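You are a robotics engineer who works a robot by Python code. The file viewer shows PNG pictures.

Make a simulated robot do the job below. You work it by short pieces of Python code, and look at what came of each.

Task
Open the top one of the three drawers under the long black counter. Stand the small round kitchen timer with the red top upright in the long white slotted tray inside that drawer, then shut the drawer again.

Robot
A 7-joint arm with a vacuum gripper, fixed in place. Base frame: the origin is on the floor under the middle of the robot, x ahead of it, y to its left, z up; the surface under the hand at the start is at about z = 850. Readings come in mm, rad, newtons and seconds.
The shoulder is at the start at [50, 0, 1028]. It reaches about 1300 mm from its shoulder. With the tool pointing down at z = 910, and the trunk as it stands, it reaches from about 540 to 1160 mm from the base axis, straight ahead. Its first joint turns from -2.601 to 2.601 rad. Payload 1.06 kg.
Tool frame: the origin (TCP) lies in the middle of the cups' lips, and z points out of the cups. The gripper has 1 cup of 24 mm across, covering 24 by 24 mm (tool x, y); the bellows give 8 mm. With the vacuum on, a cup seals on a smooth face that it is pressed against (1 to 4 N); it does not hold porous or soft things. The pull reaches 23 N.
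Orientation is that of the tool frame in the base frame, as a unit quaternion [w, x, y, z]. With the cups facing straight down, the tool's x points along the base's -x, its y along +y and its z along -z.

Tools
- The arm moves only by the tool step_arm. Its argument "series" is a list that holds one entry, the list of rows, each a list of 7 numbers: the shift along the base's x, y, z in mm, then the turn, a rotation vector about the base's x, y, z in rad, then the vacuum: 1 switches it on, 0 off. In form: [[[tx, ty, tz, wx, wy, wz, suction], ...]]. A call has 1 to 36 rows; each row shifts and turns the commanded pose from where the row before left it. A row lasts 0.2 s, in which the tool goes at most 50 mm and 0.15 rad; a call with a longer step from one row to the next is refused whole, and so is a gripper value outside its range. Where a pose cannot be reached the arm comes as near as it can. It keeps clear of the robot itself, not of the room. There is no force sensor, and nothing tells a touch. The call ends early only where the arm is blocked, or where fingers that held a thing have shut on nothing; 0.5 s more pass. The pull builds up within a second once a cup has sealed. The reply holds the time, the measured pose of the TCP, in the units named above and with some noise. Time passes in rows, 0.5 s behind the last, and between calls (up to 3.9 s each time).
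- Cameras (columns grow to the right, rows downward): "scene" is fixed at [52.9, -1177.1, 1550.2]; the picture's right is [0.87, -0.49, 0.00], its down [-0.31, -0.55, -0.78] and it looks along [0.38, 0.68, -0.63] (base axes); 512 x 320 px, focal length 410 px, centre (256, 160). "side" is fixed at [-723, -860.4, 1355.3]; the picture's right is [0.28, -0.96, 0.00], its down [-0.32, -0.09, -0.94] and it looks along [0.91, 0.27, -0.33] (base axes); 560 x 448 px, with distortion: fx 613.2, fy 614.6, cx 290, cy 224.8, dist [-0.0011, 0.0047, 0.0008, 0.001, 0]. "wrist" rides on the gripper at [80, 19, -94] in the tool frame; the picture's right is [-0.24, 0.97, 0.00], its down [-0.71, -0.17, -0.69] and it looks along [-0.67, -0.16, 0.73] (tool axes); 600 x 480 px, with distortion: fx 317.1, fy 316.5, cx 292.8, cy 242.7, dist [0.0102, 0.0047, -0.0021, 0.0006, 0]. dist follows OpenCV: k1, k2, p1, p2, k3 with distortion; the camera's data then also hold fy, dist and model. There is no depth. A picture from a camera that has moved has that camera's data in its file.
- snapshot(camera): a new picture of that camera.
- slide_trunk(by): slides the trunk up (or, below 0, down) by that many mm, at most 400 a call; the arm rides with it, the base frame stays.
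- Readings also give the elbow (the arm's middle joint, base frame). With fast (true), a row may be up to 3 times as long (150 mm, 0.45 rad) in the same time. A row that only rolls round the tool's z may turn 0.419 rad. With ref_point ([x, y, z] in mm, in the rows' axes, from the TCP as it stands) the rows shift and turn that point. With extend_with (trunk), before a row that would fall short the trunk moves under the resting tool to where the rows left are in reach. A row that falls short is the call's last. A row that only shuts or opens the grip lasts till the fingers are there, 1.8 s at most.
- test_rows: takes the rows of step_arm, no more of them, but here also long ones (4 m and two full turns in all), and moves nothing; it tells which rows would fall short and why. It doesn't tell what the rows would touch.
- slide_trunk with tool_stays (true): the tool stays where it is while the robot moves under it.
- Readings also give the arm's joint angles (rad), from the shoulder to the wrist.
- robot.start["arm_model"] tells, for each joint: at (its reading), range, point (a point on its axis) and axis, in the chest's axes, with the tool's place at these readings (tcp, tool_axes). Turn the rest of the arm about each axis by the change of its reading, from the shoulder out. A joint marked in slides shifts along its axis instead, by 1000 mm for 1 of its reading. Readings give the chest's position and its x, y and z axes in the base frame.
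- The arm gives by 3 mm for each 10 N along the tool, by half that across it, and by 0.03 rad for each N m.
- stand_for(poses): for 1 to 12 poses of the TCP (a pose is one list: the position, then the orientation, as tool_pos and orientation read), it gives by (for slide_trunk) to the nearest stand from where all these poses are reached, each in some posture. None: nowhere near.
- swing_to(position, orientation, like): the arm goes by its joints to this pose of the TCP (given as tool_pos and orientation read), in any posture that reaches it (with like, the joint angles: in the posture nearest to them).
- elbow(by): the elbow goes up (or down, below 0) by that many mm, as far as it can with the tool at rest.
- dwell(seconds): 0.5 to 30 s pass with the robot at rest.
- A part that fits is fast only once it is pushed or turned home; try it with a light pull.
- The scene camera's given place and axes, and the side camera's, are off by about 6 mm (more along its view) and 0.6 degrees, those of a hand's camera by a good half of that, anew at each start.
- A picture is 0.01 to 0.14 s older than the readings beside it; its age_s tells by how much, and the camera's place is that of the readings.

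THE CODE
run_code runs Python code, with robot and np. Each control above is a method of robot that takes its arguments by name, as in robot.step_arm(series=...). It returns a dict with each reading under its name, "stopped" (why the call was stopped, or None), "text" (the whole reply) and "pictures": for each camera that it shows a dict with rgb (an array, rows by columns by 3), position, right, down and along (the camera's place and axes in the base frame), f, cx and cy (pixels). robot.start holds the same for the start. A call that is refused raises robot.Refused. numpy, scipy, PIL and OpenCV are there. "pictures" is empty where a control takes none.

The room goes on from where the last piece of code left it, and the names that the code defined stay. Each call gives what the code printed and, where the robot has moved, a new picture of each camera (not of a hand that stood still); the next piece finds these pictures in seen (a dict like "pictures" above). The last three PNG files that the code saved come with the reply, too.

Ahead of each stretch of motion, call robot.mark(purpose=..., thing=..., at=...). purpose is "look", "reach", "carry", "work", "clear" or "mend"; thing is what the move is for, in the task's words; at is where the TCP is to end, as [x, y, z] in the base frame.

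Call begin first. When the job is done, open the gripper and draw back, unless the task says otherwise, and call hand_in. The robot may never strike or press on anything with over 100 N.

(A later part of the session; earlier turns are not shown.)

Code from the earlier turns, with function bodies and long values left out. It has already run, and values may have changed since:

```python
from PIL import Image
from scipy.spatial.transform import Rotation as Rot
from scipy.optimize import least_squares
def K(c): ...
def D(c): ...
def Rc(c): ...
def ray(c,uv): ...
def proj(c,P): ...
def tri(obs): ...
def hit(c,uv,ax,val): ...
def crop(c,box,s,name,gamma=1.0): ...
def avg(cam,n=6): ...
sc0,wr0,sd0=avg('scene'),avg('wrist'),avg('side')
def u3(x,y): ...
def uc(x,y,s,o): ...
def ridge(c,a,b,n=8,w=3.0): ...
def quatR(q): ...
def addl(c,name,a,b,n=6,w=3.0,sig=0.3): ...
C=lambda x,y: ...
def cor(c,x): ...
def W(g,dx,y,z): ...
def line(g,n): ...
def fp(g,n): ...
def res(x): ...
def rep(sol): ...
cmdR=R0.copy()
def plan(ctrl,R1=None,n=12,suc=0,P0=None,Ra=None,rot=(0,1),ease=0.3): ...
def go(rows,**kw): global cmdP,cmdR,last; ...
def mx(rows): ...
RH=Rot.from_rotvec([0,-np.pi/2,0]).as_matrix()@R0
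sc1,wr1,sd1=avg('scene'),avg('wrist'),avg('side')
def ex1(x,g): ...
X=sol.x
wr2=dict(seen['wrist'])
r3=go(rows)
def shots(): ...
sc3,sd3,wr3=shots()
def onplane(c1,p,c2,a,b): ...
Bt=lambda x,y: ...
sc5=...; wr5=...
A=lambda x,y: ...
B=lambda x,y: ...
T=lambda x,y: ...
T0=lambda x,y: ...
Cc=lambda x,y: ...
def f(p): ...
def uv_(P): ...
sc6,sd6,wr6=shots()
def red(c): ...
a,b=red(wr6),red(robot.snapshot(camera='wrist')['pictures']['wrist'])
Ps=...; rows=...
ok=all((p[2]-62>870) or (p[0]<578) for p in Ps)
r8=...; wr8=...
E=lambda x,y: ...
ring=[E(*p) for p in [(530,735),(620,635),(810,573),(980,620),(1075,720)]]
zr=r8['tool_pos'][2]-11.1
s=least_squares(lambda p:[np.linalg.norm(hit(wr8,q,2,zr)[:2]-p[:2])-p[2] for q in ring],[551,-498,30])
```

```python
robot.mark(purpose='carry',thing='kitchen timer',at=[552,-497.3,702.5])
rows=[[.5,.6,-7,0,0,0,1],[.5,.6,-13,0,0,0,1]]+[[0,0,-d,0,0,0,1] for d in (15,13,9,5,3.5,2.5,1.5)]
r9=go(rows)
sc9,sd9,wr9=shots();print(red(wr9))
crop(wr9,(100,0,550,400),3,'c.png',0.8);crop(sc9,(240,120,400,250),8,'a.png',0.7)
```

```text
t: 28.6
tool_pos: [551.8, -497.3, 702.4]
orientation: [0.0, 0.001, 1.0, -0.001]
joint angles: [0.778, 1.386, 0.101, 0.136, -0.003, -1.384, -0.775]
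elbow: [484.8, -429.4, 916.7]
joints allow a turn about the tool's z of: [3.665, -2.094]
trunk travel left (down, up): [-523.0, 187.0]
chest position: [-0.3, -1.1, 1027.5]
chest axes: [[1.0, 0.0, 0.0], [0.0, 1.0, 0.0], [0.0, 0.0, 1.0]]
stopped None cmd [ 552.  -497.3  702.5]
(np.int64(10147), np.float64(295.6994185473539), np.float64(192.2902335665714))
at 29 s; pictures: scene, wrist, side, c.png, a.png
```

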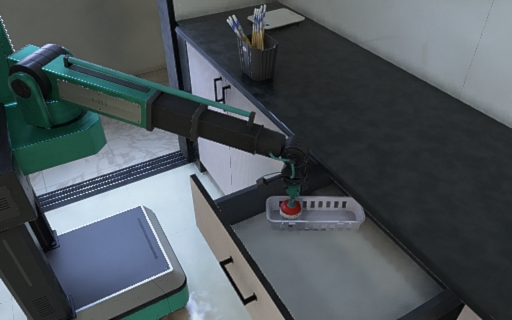

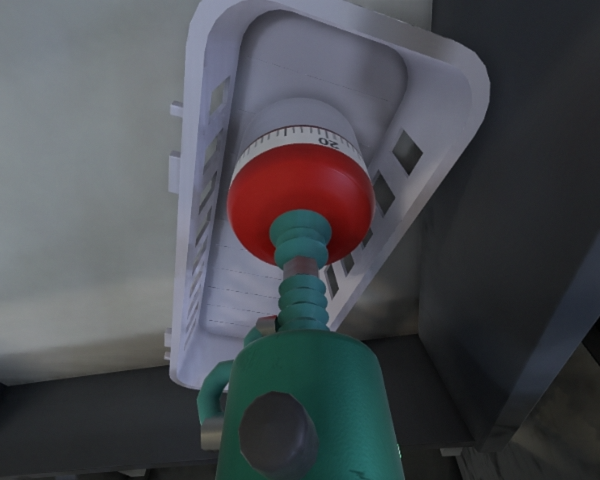

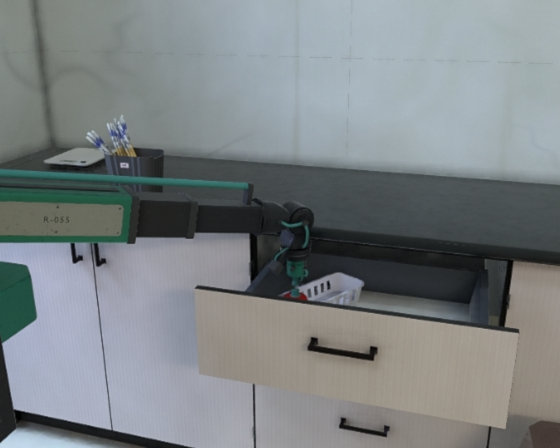

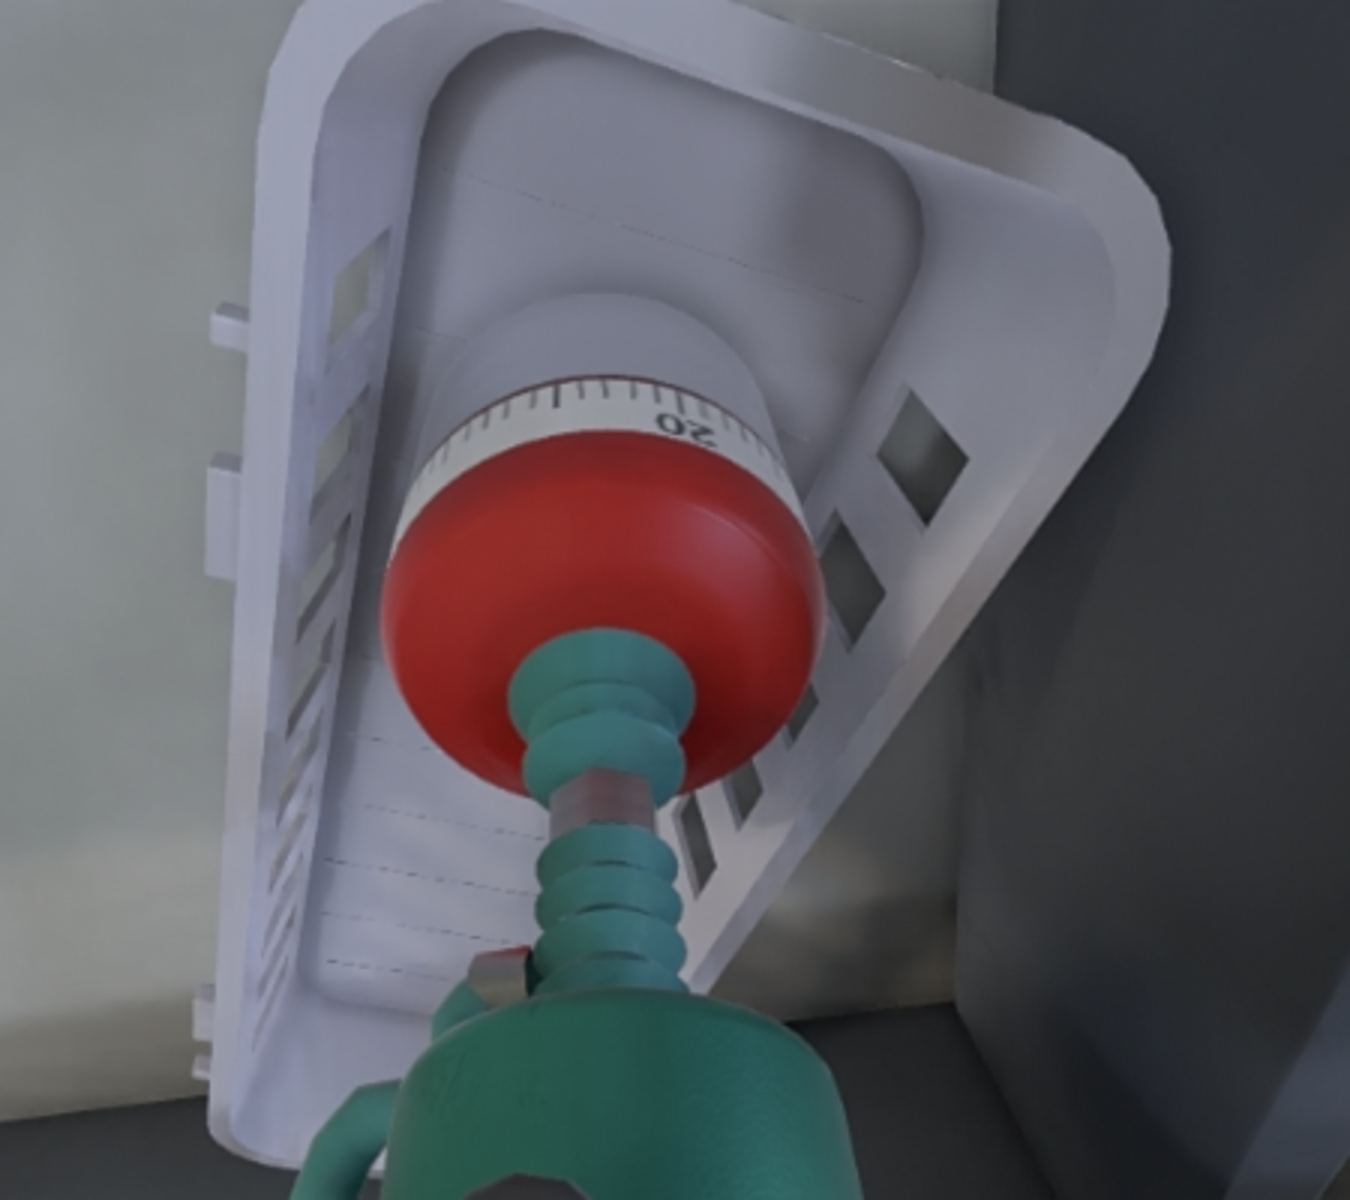

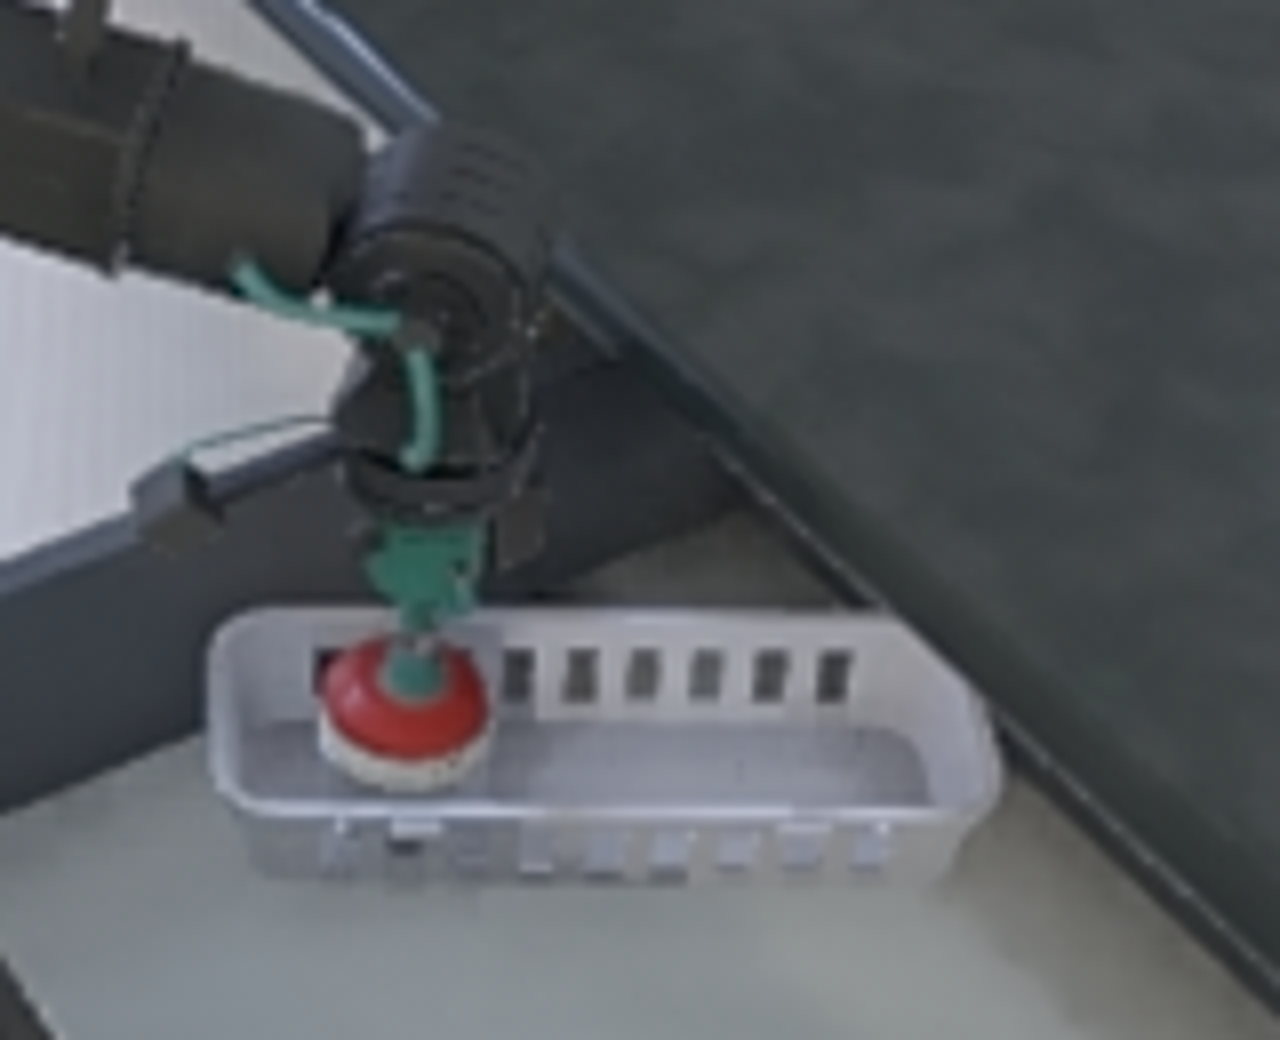

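```python
F=lambda x,y:uc(x,y,3,(100,0))
for z in (634,638,641,644):
    a=[uv_(hit(wr8,E(*p),2,z))[1] for p in [(620,130),(570,440),(1100,275),(1020,470)]]
    b=[uv_(hit(wr9,F(*p),2,z))[1] for p in [(418,160),(375,440),(903,312),(830,460)]]
    print(z,np.round(a,1),np.round(b,1),'widths',np.mean(a[2:])-np.mean(a[:2]),np.mean(b[2:])-np.mean(b[:2]))
    print('  line',[uv_(hit(wr8,E(*p),2,z))[0].round(1) for p in [(700,133),(1000,230)]],[uv_(hit(wr9,F(*p),2,z))[0].round(1) for p in [(500,187),(750,266)]])
print('drawer floor corner',tri([(wr9,F(955,1002)),(wr8,E(1205,1116)),(wr5,u3(1333,597))]))
print('slot',tri([(wr9,F(908,385)),(wr8,E(1110,332)),(wr5,Cc(926,344))]),tri([(wr9,F(970,459)),(wr8,E(1162,392)),(wr5,Cc(985,383))]))
```

```text
634 [-39.4 -39.   40.7  41. ] [-39.4 -39.7  41.8  42.2] widths 80.03851498086885 81.53158164190764
  line [np.float64(-107.6), np.float64(-108.1)] [np.float64(-106.7), np.float64(-106.7)]
638 [-39.2 -38.8  39.5  39.8] [-39.1 -39.4  40.2  40.5] widths 78.66127181041237 79.53769134638134
  line [np.float64(-108.4), np.float64(-108.8)] [np.float64(-107.7), np.float64(-107.7)]
641 [-39.1 -38.7  38.6  38.9] [-38.8 -39.1  38.9  39.2] widths 77.62833943256996 78.0422736247366
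  line [np.float64(-108.9), np.float64(-109.4)] [np.float64(-108.5), np.float64(-108.5)]
644 [-39.  -38.5  37.7  38. ] [-38.6 -38.9  37.7  38. ] widths 76.59540705472762 76.5468559030919
  line [np.float64(-109.4), np.float64(-109.9)] [np.float64(-109.3), np.float64(-109.2)]
drawer floor corner (array([ 761.297, -430.231,  637.424]), [array([ 0.3, -0.1]), array([0.1, 0.4]), array([-0.3, -0.1])])
slot (array([ 544.951, -445.121,  652.328]), [array([ 0.4, -0.7]), array([-0.4,  1.4]), array([ 0.1, -0.5])]) (array([ 547.397, -441.937,  673.505]), [array([ 0.3, -0.7]), array([-0.4,  1. ]), array([ 0.1, -0.3])])
at 29 s; pictures: none, as the robot has not moved
```

```python
robot.mark(purpose='carry',thing='kitchen timer',at=[552,-497.3,698.5])
r10=go([[0,0,-2.5,0,0,0,1],[0,0,-1.5,0,0,0,1]])
```

```text
t: 29.2
tool_pos: [552.3, -496.9, 701.2]
orientation: [0.001, 0.001, 1.0, -0.001]
joint angles: [0.778, 1.384, 0.101, 0.136, -0.002, -1.382, -0.777]
elbow: [483.0, -425.8, 913.9]
joints allow a turn about the tool's z of: [3.665, -2.094]
trunk travel left (down, up): [-523.0, 187.0]
chest position: [-0.5, -0.9, 1027.6]
chest axes: [[1.0, 0.0, 0.0003], [0.0, 1.0, -0.0002], [-0.0003, 0.0002, 1.0]]
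stopped None cmd [ 552.  -497.3  698.5]
at 29 s; pictures: scene, wrist, side
```

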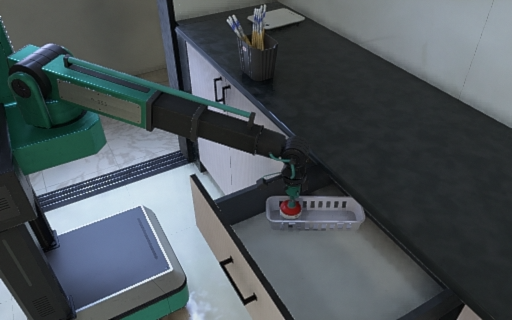

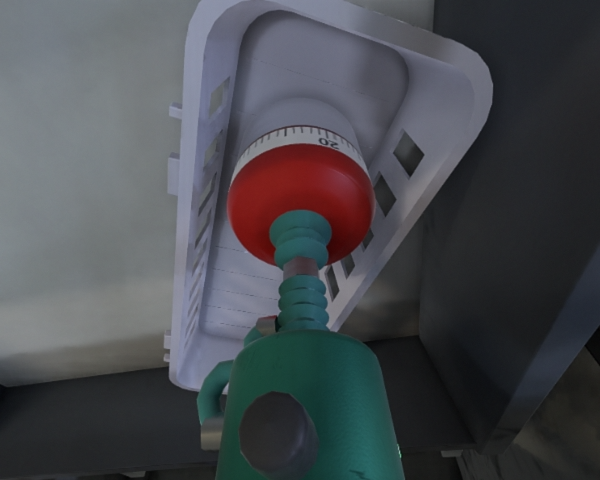

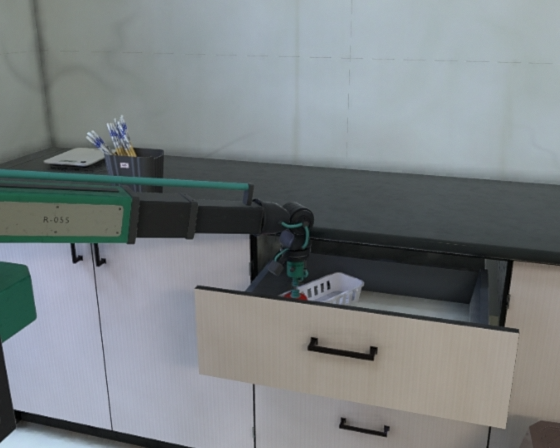

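```python
rows,Ps=plan([(552,-497.3,850),(540,-510,920),(330,-660,950),(200,-665,900),(225,-665,772),(290,-665,772)],RH,n=23,rot=(.27,.95),ease=.22)
print(mx(rows))
R=cmdR.copy();worst=1e9
def boxd(p,lo,hi): return np.linalg.norm(np.maximum(0,np.maximum(np.array(lo)-p,p-np.array(hi))))
boxes=[((305,-980,610),(325,-350,816)),((272,-732,728),(305,-598,745)),((625,-1500,815),(1200,600,851)),((325,-431,620),(770,-400,750))]
parts=[((0,0,-5),13),((0,0,-40),15),((0,0,-75),28),((-25,0,-75),28),((80,19,-100),28),((0,0,-130),42),((0,0,-193),55)]
for r,p in zip(rows,Ps[1:]):
    R=Rot.from_rotvec(r[3:6]).as_matrix()@R
    d=min(boxd(p+R@np.array(q),*b)-rad for q,rad in parts for b in boxes);print(p,round(d))
rowsC=[[0,0,0,0,0,0,0]]*2+rows
print(robot.test_rows(series=[rowsC+[[363,0,0,0,0,0,0]]])['text'])
```

```text
(np.float64(32.17638007846186), np.float64(0.12875713446830395))
[ 551.997 -497.303  701.681] 30
[ 551.952 -497.346  711.225] 28
[ 551.68  -497.589  727.126] 22
[ 550.595 -498.481  749.348] 21
[ 547.181 -501.102  777.635] 25
[ 539.136 -506.908  808.203] 41
[ 525.382 -516.299  835.656] 68
[ 506.17  -528.759  858.176] 103
[ 482.99  -543.078  875.228] 124
[ 457.312 -558.216  887.305] 113
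[ 430.113 -573.537  895.083] 104
[ 401.994 -588.671  899.03 ] 96
[ 373.379 -603.382  899.324] 85
[ 344.664 -617.47   895.848] 72
[ 316.383 -630.71   888.137] 62
[ 289.506 -642.773  875.282] 52
[ 266.169 -653.081  855.835] 47
[ 251.313 -660.595  828.618] 47
[ 251.98  -664.037  800.604] 45
[ 263.909 -664.881  782.115] 26
[ 277.503 -664.993  774.07 ] 16
[ 286.822 -665.     772.131] 10
[ 290. -665.  772.] 7
every row is in reach
at 29 s; pictures: scene, wrist, side
```

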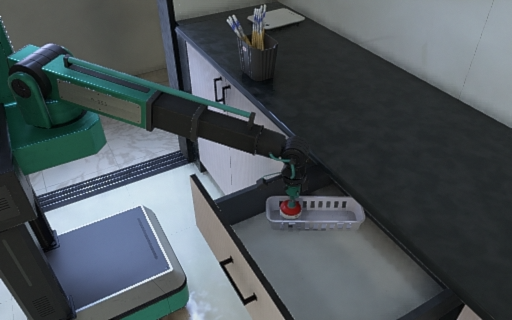

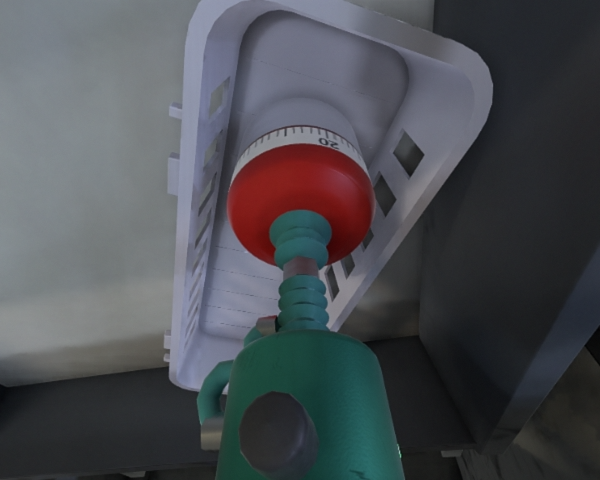

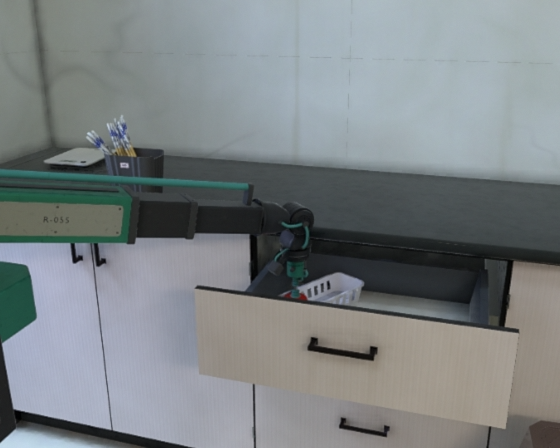

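```python
robot.mark(purpose='clear',thing='kitchen timer',at=[552,-497.3,701])
go([[0,0,2.5,0,0,0,0]])
rows,Ps=plan([(552,-497.3,850),(540,-510,920),(330,-660,950),(200,-665,900),(225,-665,772),(290,-665,772)],RH,n=23,rot=(.27,.95),ease=.22)
robot.mark(purpose='reach',thing='top drawer',at=[290,-665,772])
r11=go(rows)
sc11,sd11,wr11=shots()
crop(sc11,(240,150,400,260),8,'a.png',0.7);crop(sd11,(240,240,400,330),8,'b.png',0.7)
```

```text
t: 30.0
tool_pos: [552.4, -497.1, 700.2]
orientation: [0.001, 0.001, 1.0, -0.001]
joint angles: [0.78, 1.384, 0.101, 0.136, -0.002, -1.382, -0.777]
elbow: [484.1, -428.3, 912.9]
joints allow a turn about the tool's z of: [3.665, -2.094]
trunk travel left (down, up): [-523.0, 187.0]
chest position: [-0.3, -1.1, 1027.5]
chest axes: [[1.0, 0.0, 0.0], [0.0, 1.0, 0.0], [0.0, 0.0, 1.0]]
stopped None cmd [ 552.  -497.3  701. ]
t: 34.9
tool_pos: [290.1, -663.9, 771.6]
orientation: [0.707, 0.001, 0.707, 0.001]
joint angles: [1.499, 1.203, 0.101, 0.131, 1.597, -1.503, -1.937]
elbow: [93.4, -568.7, 809.4]
joints allow a turn about the tool's z of: [4.887, -1.047]
trunk travel left (down, up): [-523.0, 187.0]
chest position: [-0.3, -1.2, 1027.5]
chest axes: [[1.0, 0.0, 0.0], [0.0, 1.0, 0.0], [0.0, 0.0, 1.0]]
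stopped None cmd [ 290. -665.  772.]
at 35 s; pictures: scene, wrist, side, a.png, b.png
```

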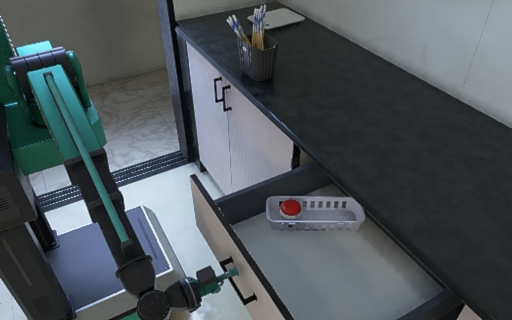

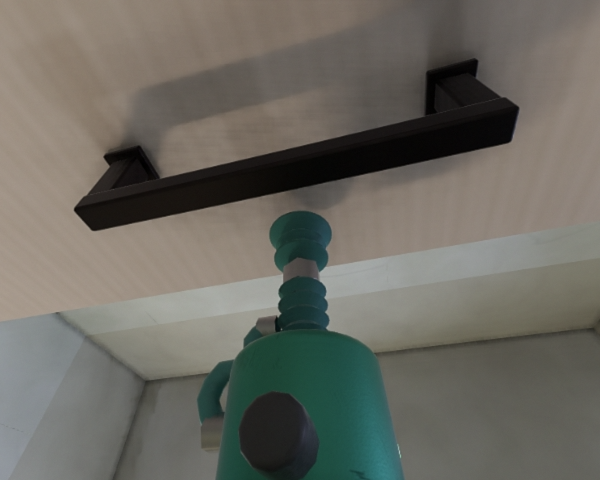

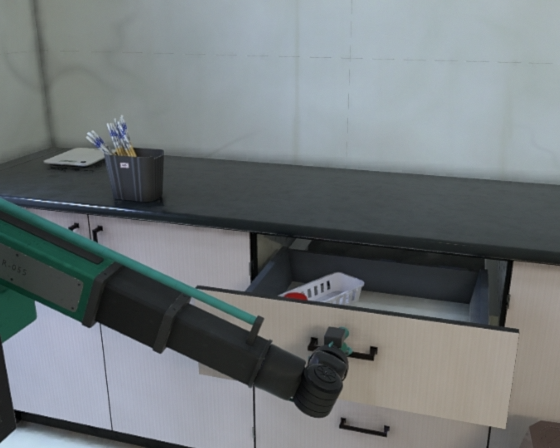

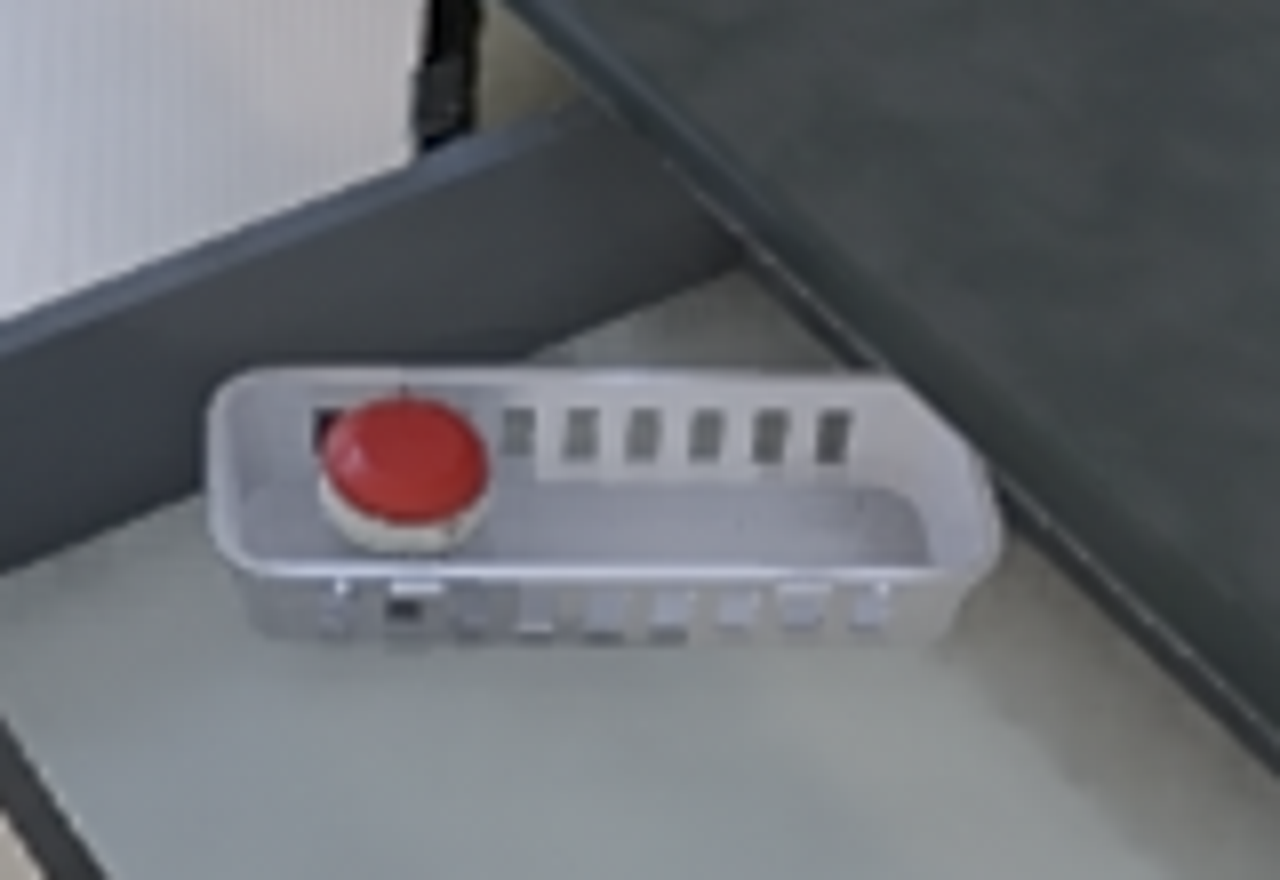

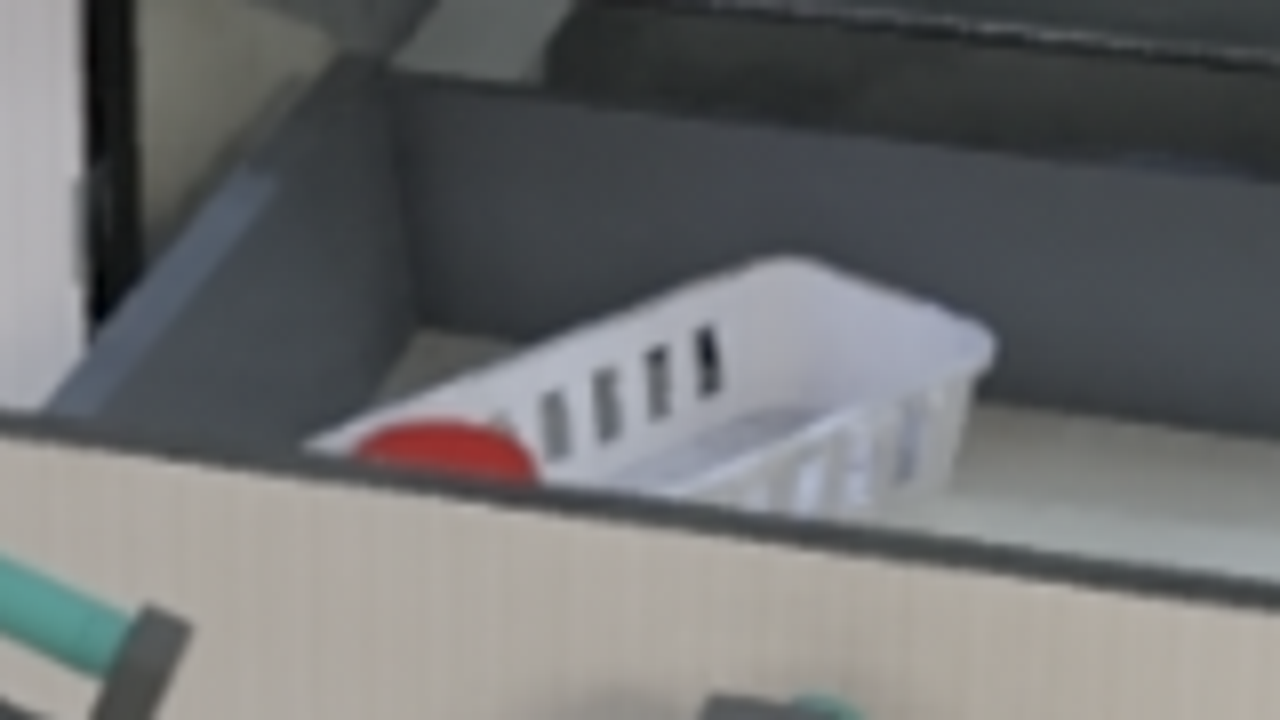

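```python
d=[3,5,5,5,7,10,13,16]+[19]*12+[17,15,12,9,7,5,3,2,1.5]
print(len(d),290+sum(d))
robot.mark(purpose='work',thing='top drawer',at=[290+sum(d),-665,772])
r12=go([[x,0,0,0,0,0,0] for x in d])
```

```text
29 653.5
t: 41.0
tool_pos: [653.0, -665.5, 772.5]
orientation: [0.707, 0.002, 0.707, 0.0]
joint angles: [1.018, 1.255, 0.157, 0.185, 1.759, -1.045, -1.936]
elbow: [409.0, -583.3, 807.0]
joints allow a turn about the tool's z of: [4.887, -1.047]
trunk travel left (down, up): [-523.0, 187.0]
chest position: [-0.4, -1.1, 1027.5]
chest axes: [[1.0, -0.0002, 0.0001], [0.0002, 1.0, 0.0], [-0.0001, 0.0, 1.0]]
stopped None cmd [ 653.5 -665.   772. ]
at 41 s; pictures: scene, wrist, side
```

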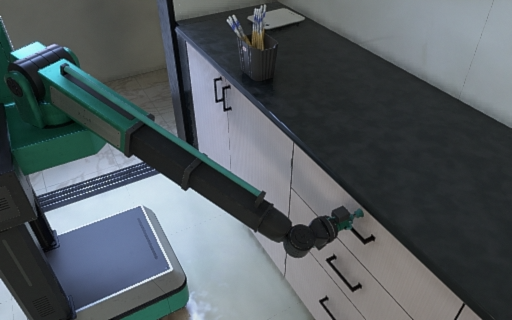

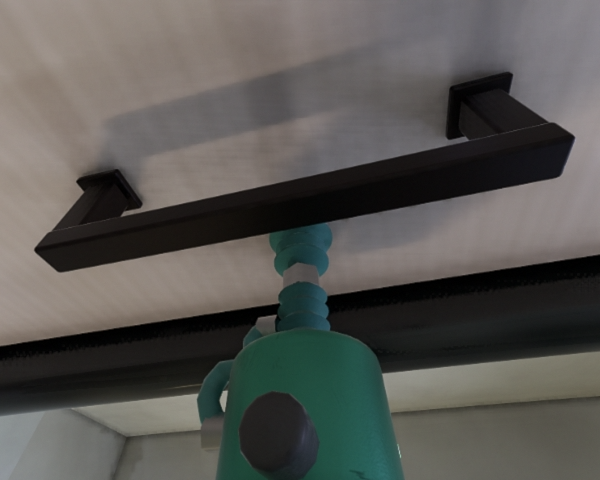

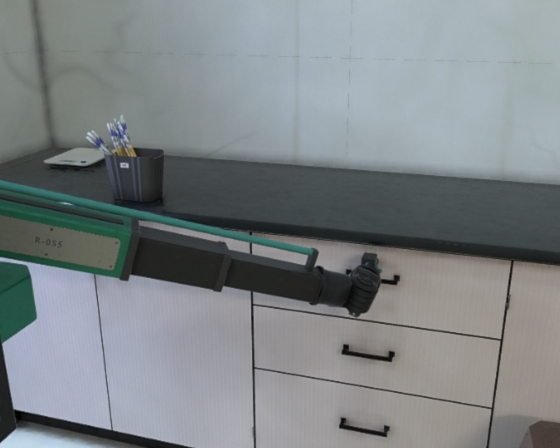

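```python
sc12,sd12,wr12=shots()
A0=lambda x,y:uc(x,y,6,(280,110))
for c in (sc0,sc1,sc12): print(ridge(c,A0(445,725),A0(485,768),1,4))
print('px per mm',proj(sc12,(623,-700,736))-proj(sc12,(622,-700,736)))
def depth(c,a,b,L):
    s=least_squares(lambda x:[np.linalg.norm(hit(c,a,0,x[0])-hit(c,b,0,x[0]))-L],[650.]);return s.x[0]
c1=cor(wr1,X);L=np.linalg.norm(hit(c1,u3(1362,137),0,650)-hit(c1,u3(367,399),0,650))
print(depth(cor(wr2,X),(505,73.5),(80,176.5),L),depth(wr12,(512,72),(78,177.5),L))
a=crop(sc0,(280,130,480,320),4,'a.png',.7);b=crop(sc12,(280,130,480,320),4,'a.png',.7)
Image.fromarray(np.hstack([np.array(a),np.array(b)])).save('a.png')
crop(wr12,(0,40,600,300),3,'c.png',.7);crop(wr2,(0,40,600,300),3,'b.png',.7)
```

```text
[[356.962 234.113]]
[[356.963 234.112]]
[[356.962 234.113]]
px per mm [ 0.304 -0.15 ]
648.0486447116133 649.3143135189279
at 41 s; pictures: a.png, c.png, b.png
```

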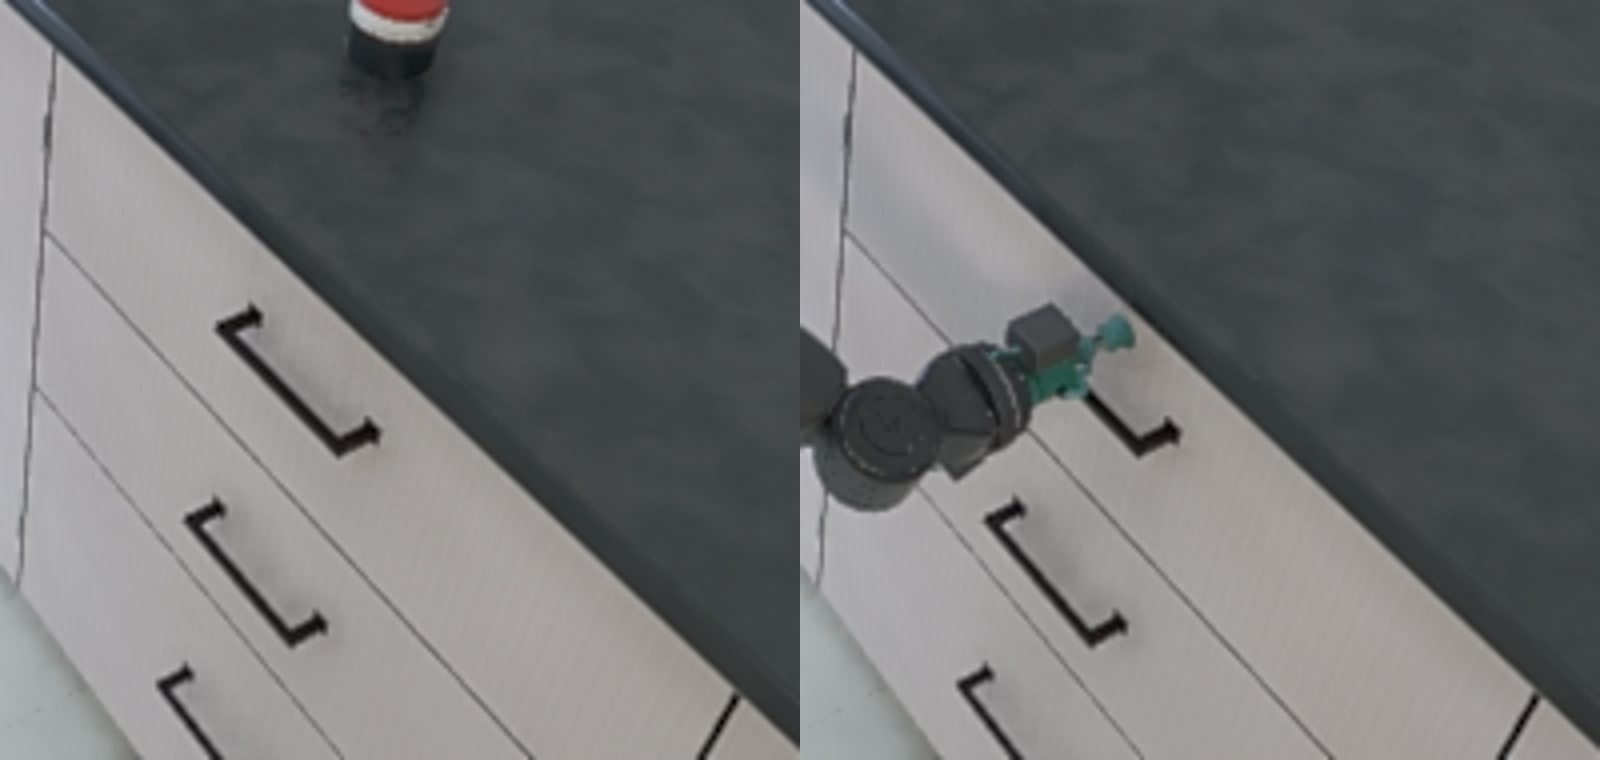

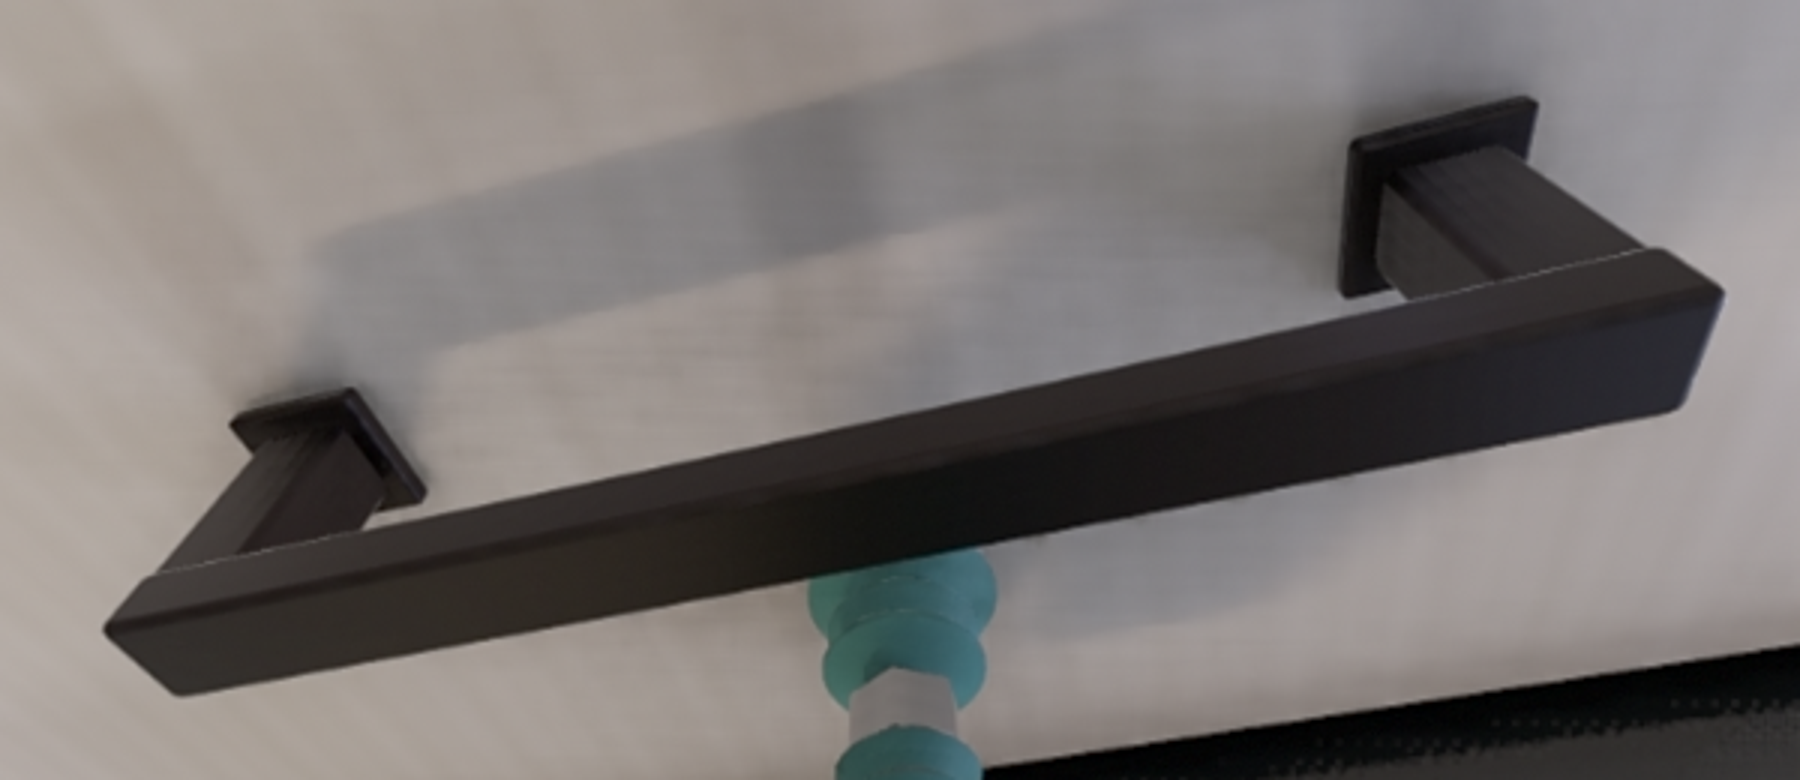

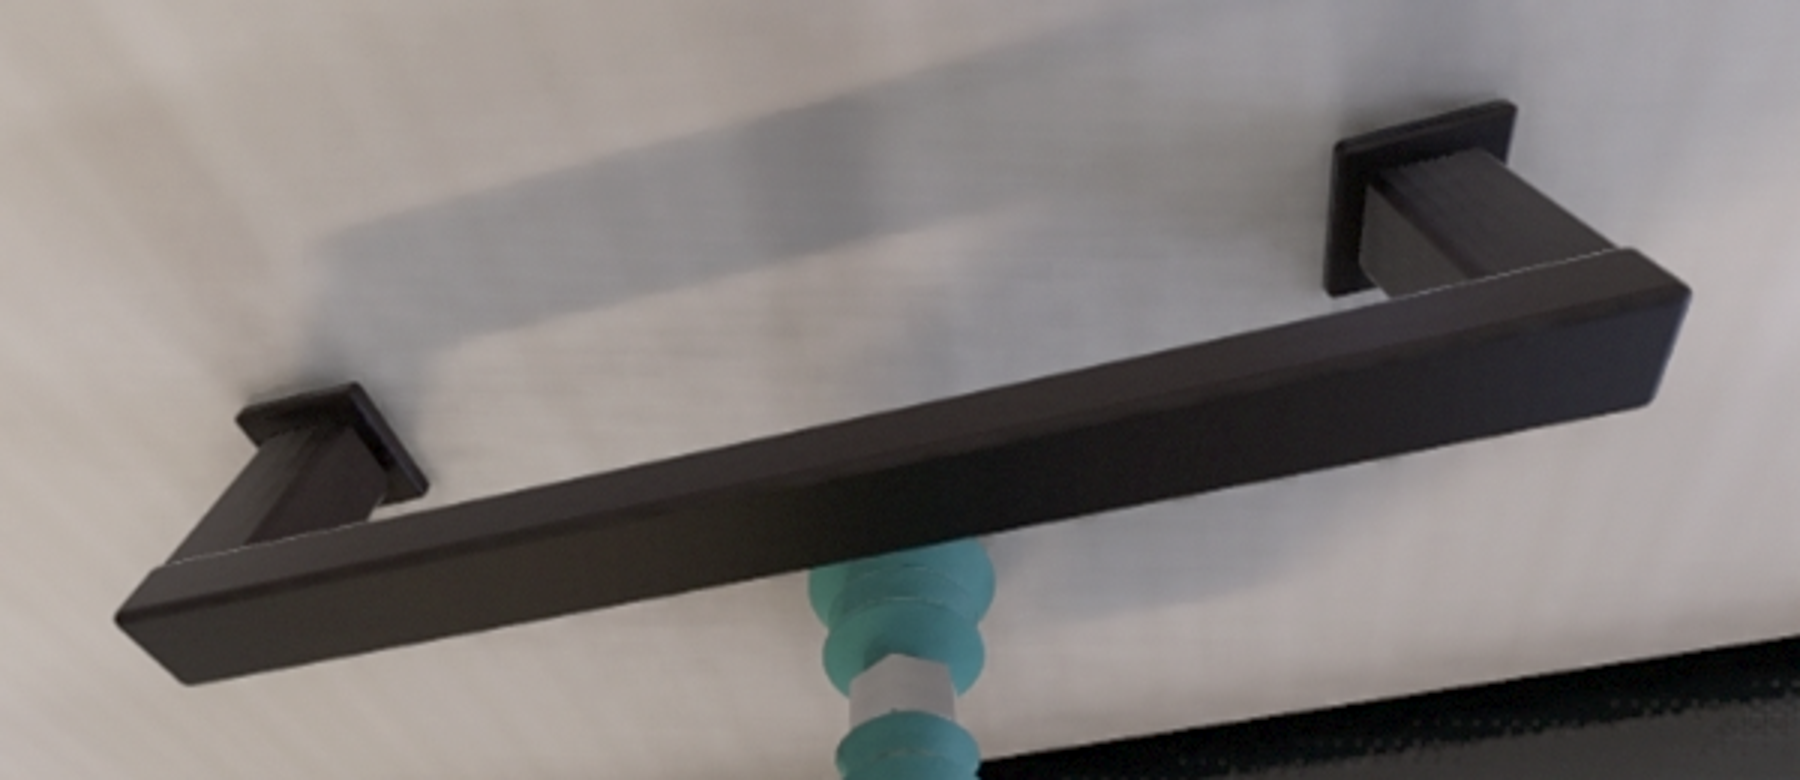

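```python
robot.mark(purpose='clear',thing='top drawer',at=[520,-665,772])
rows,Ps=plan([(520,-665,772)],n=7,suc=0)
r13=go(rows)
sc13,sd13,wr13=shots();print(ridge(sc13,A0(445,725),A0(485,768),1,4))
```

```text
t: 42.8
tool_pos: [519.2, -664.7, 772.7]
orientation: [0.707, 0.001, 0.707, 0.0]
joint angles: [1.176, 1.23, 0.129, 0.155, 1.709, -1.199, -1.934]
elbow: [287.4, -575.5, 808.7]
joints allow a turn about the tool's z of: [4.887, -1.047]
trunk travel left (down, up): [-523.0, 187.0]
chest position: [-0.4, -1.1, 1027.5]
chest axes: [[1.0, 0.0, 0.0001], [0.0, 1.0, 0.0], [-0.0001, 0.0, 1.0]]
stopped None cmd [ 520. -665.  772.]
[[356.962 234.113]]
at 43 s; pictures: scene, wrist, side
```

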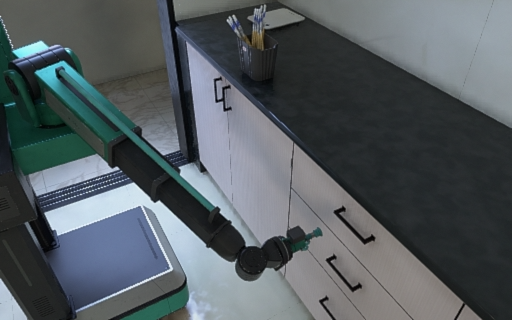

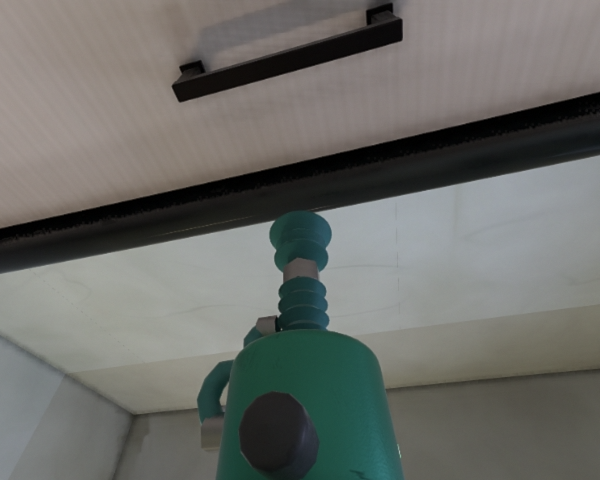

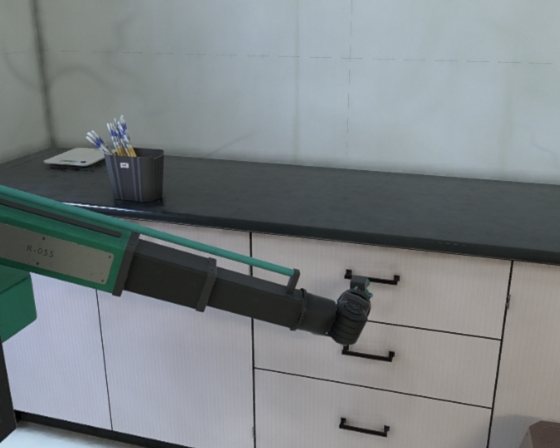

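Request:
hand_in()

```text
Handed in.
```

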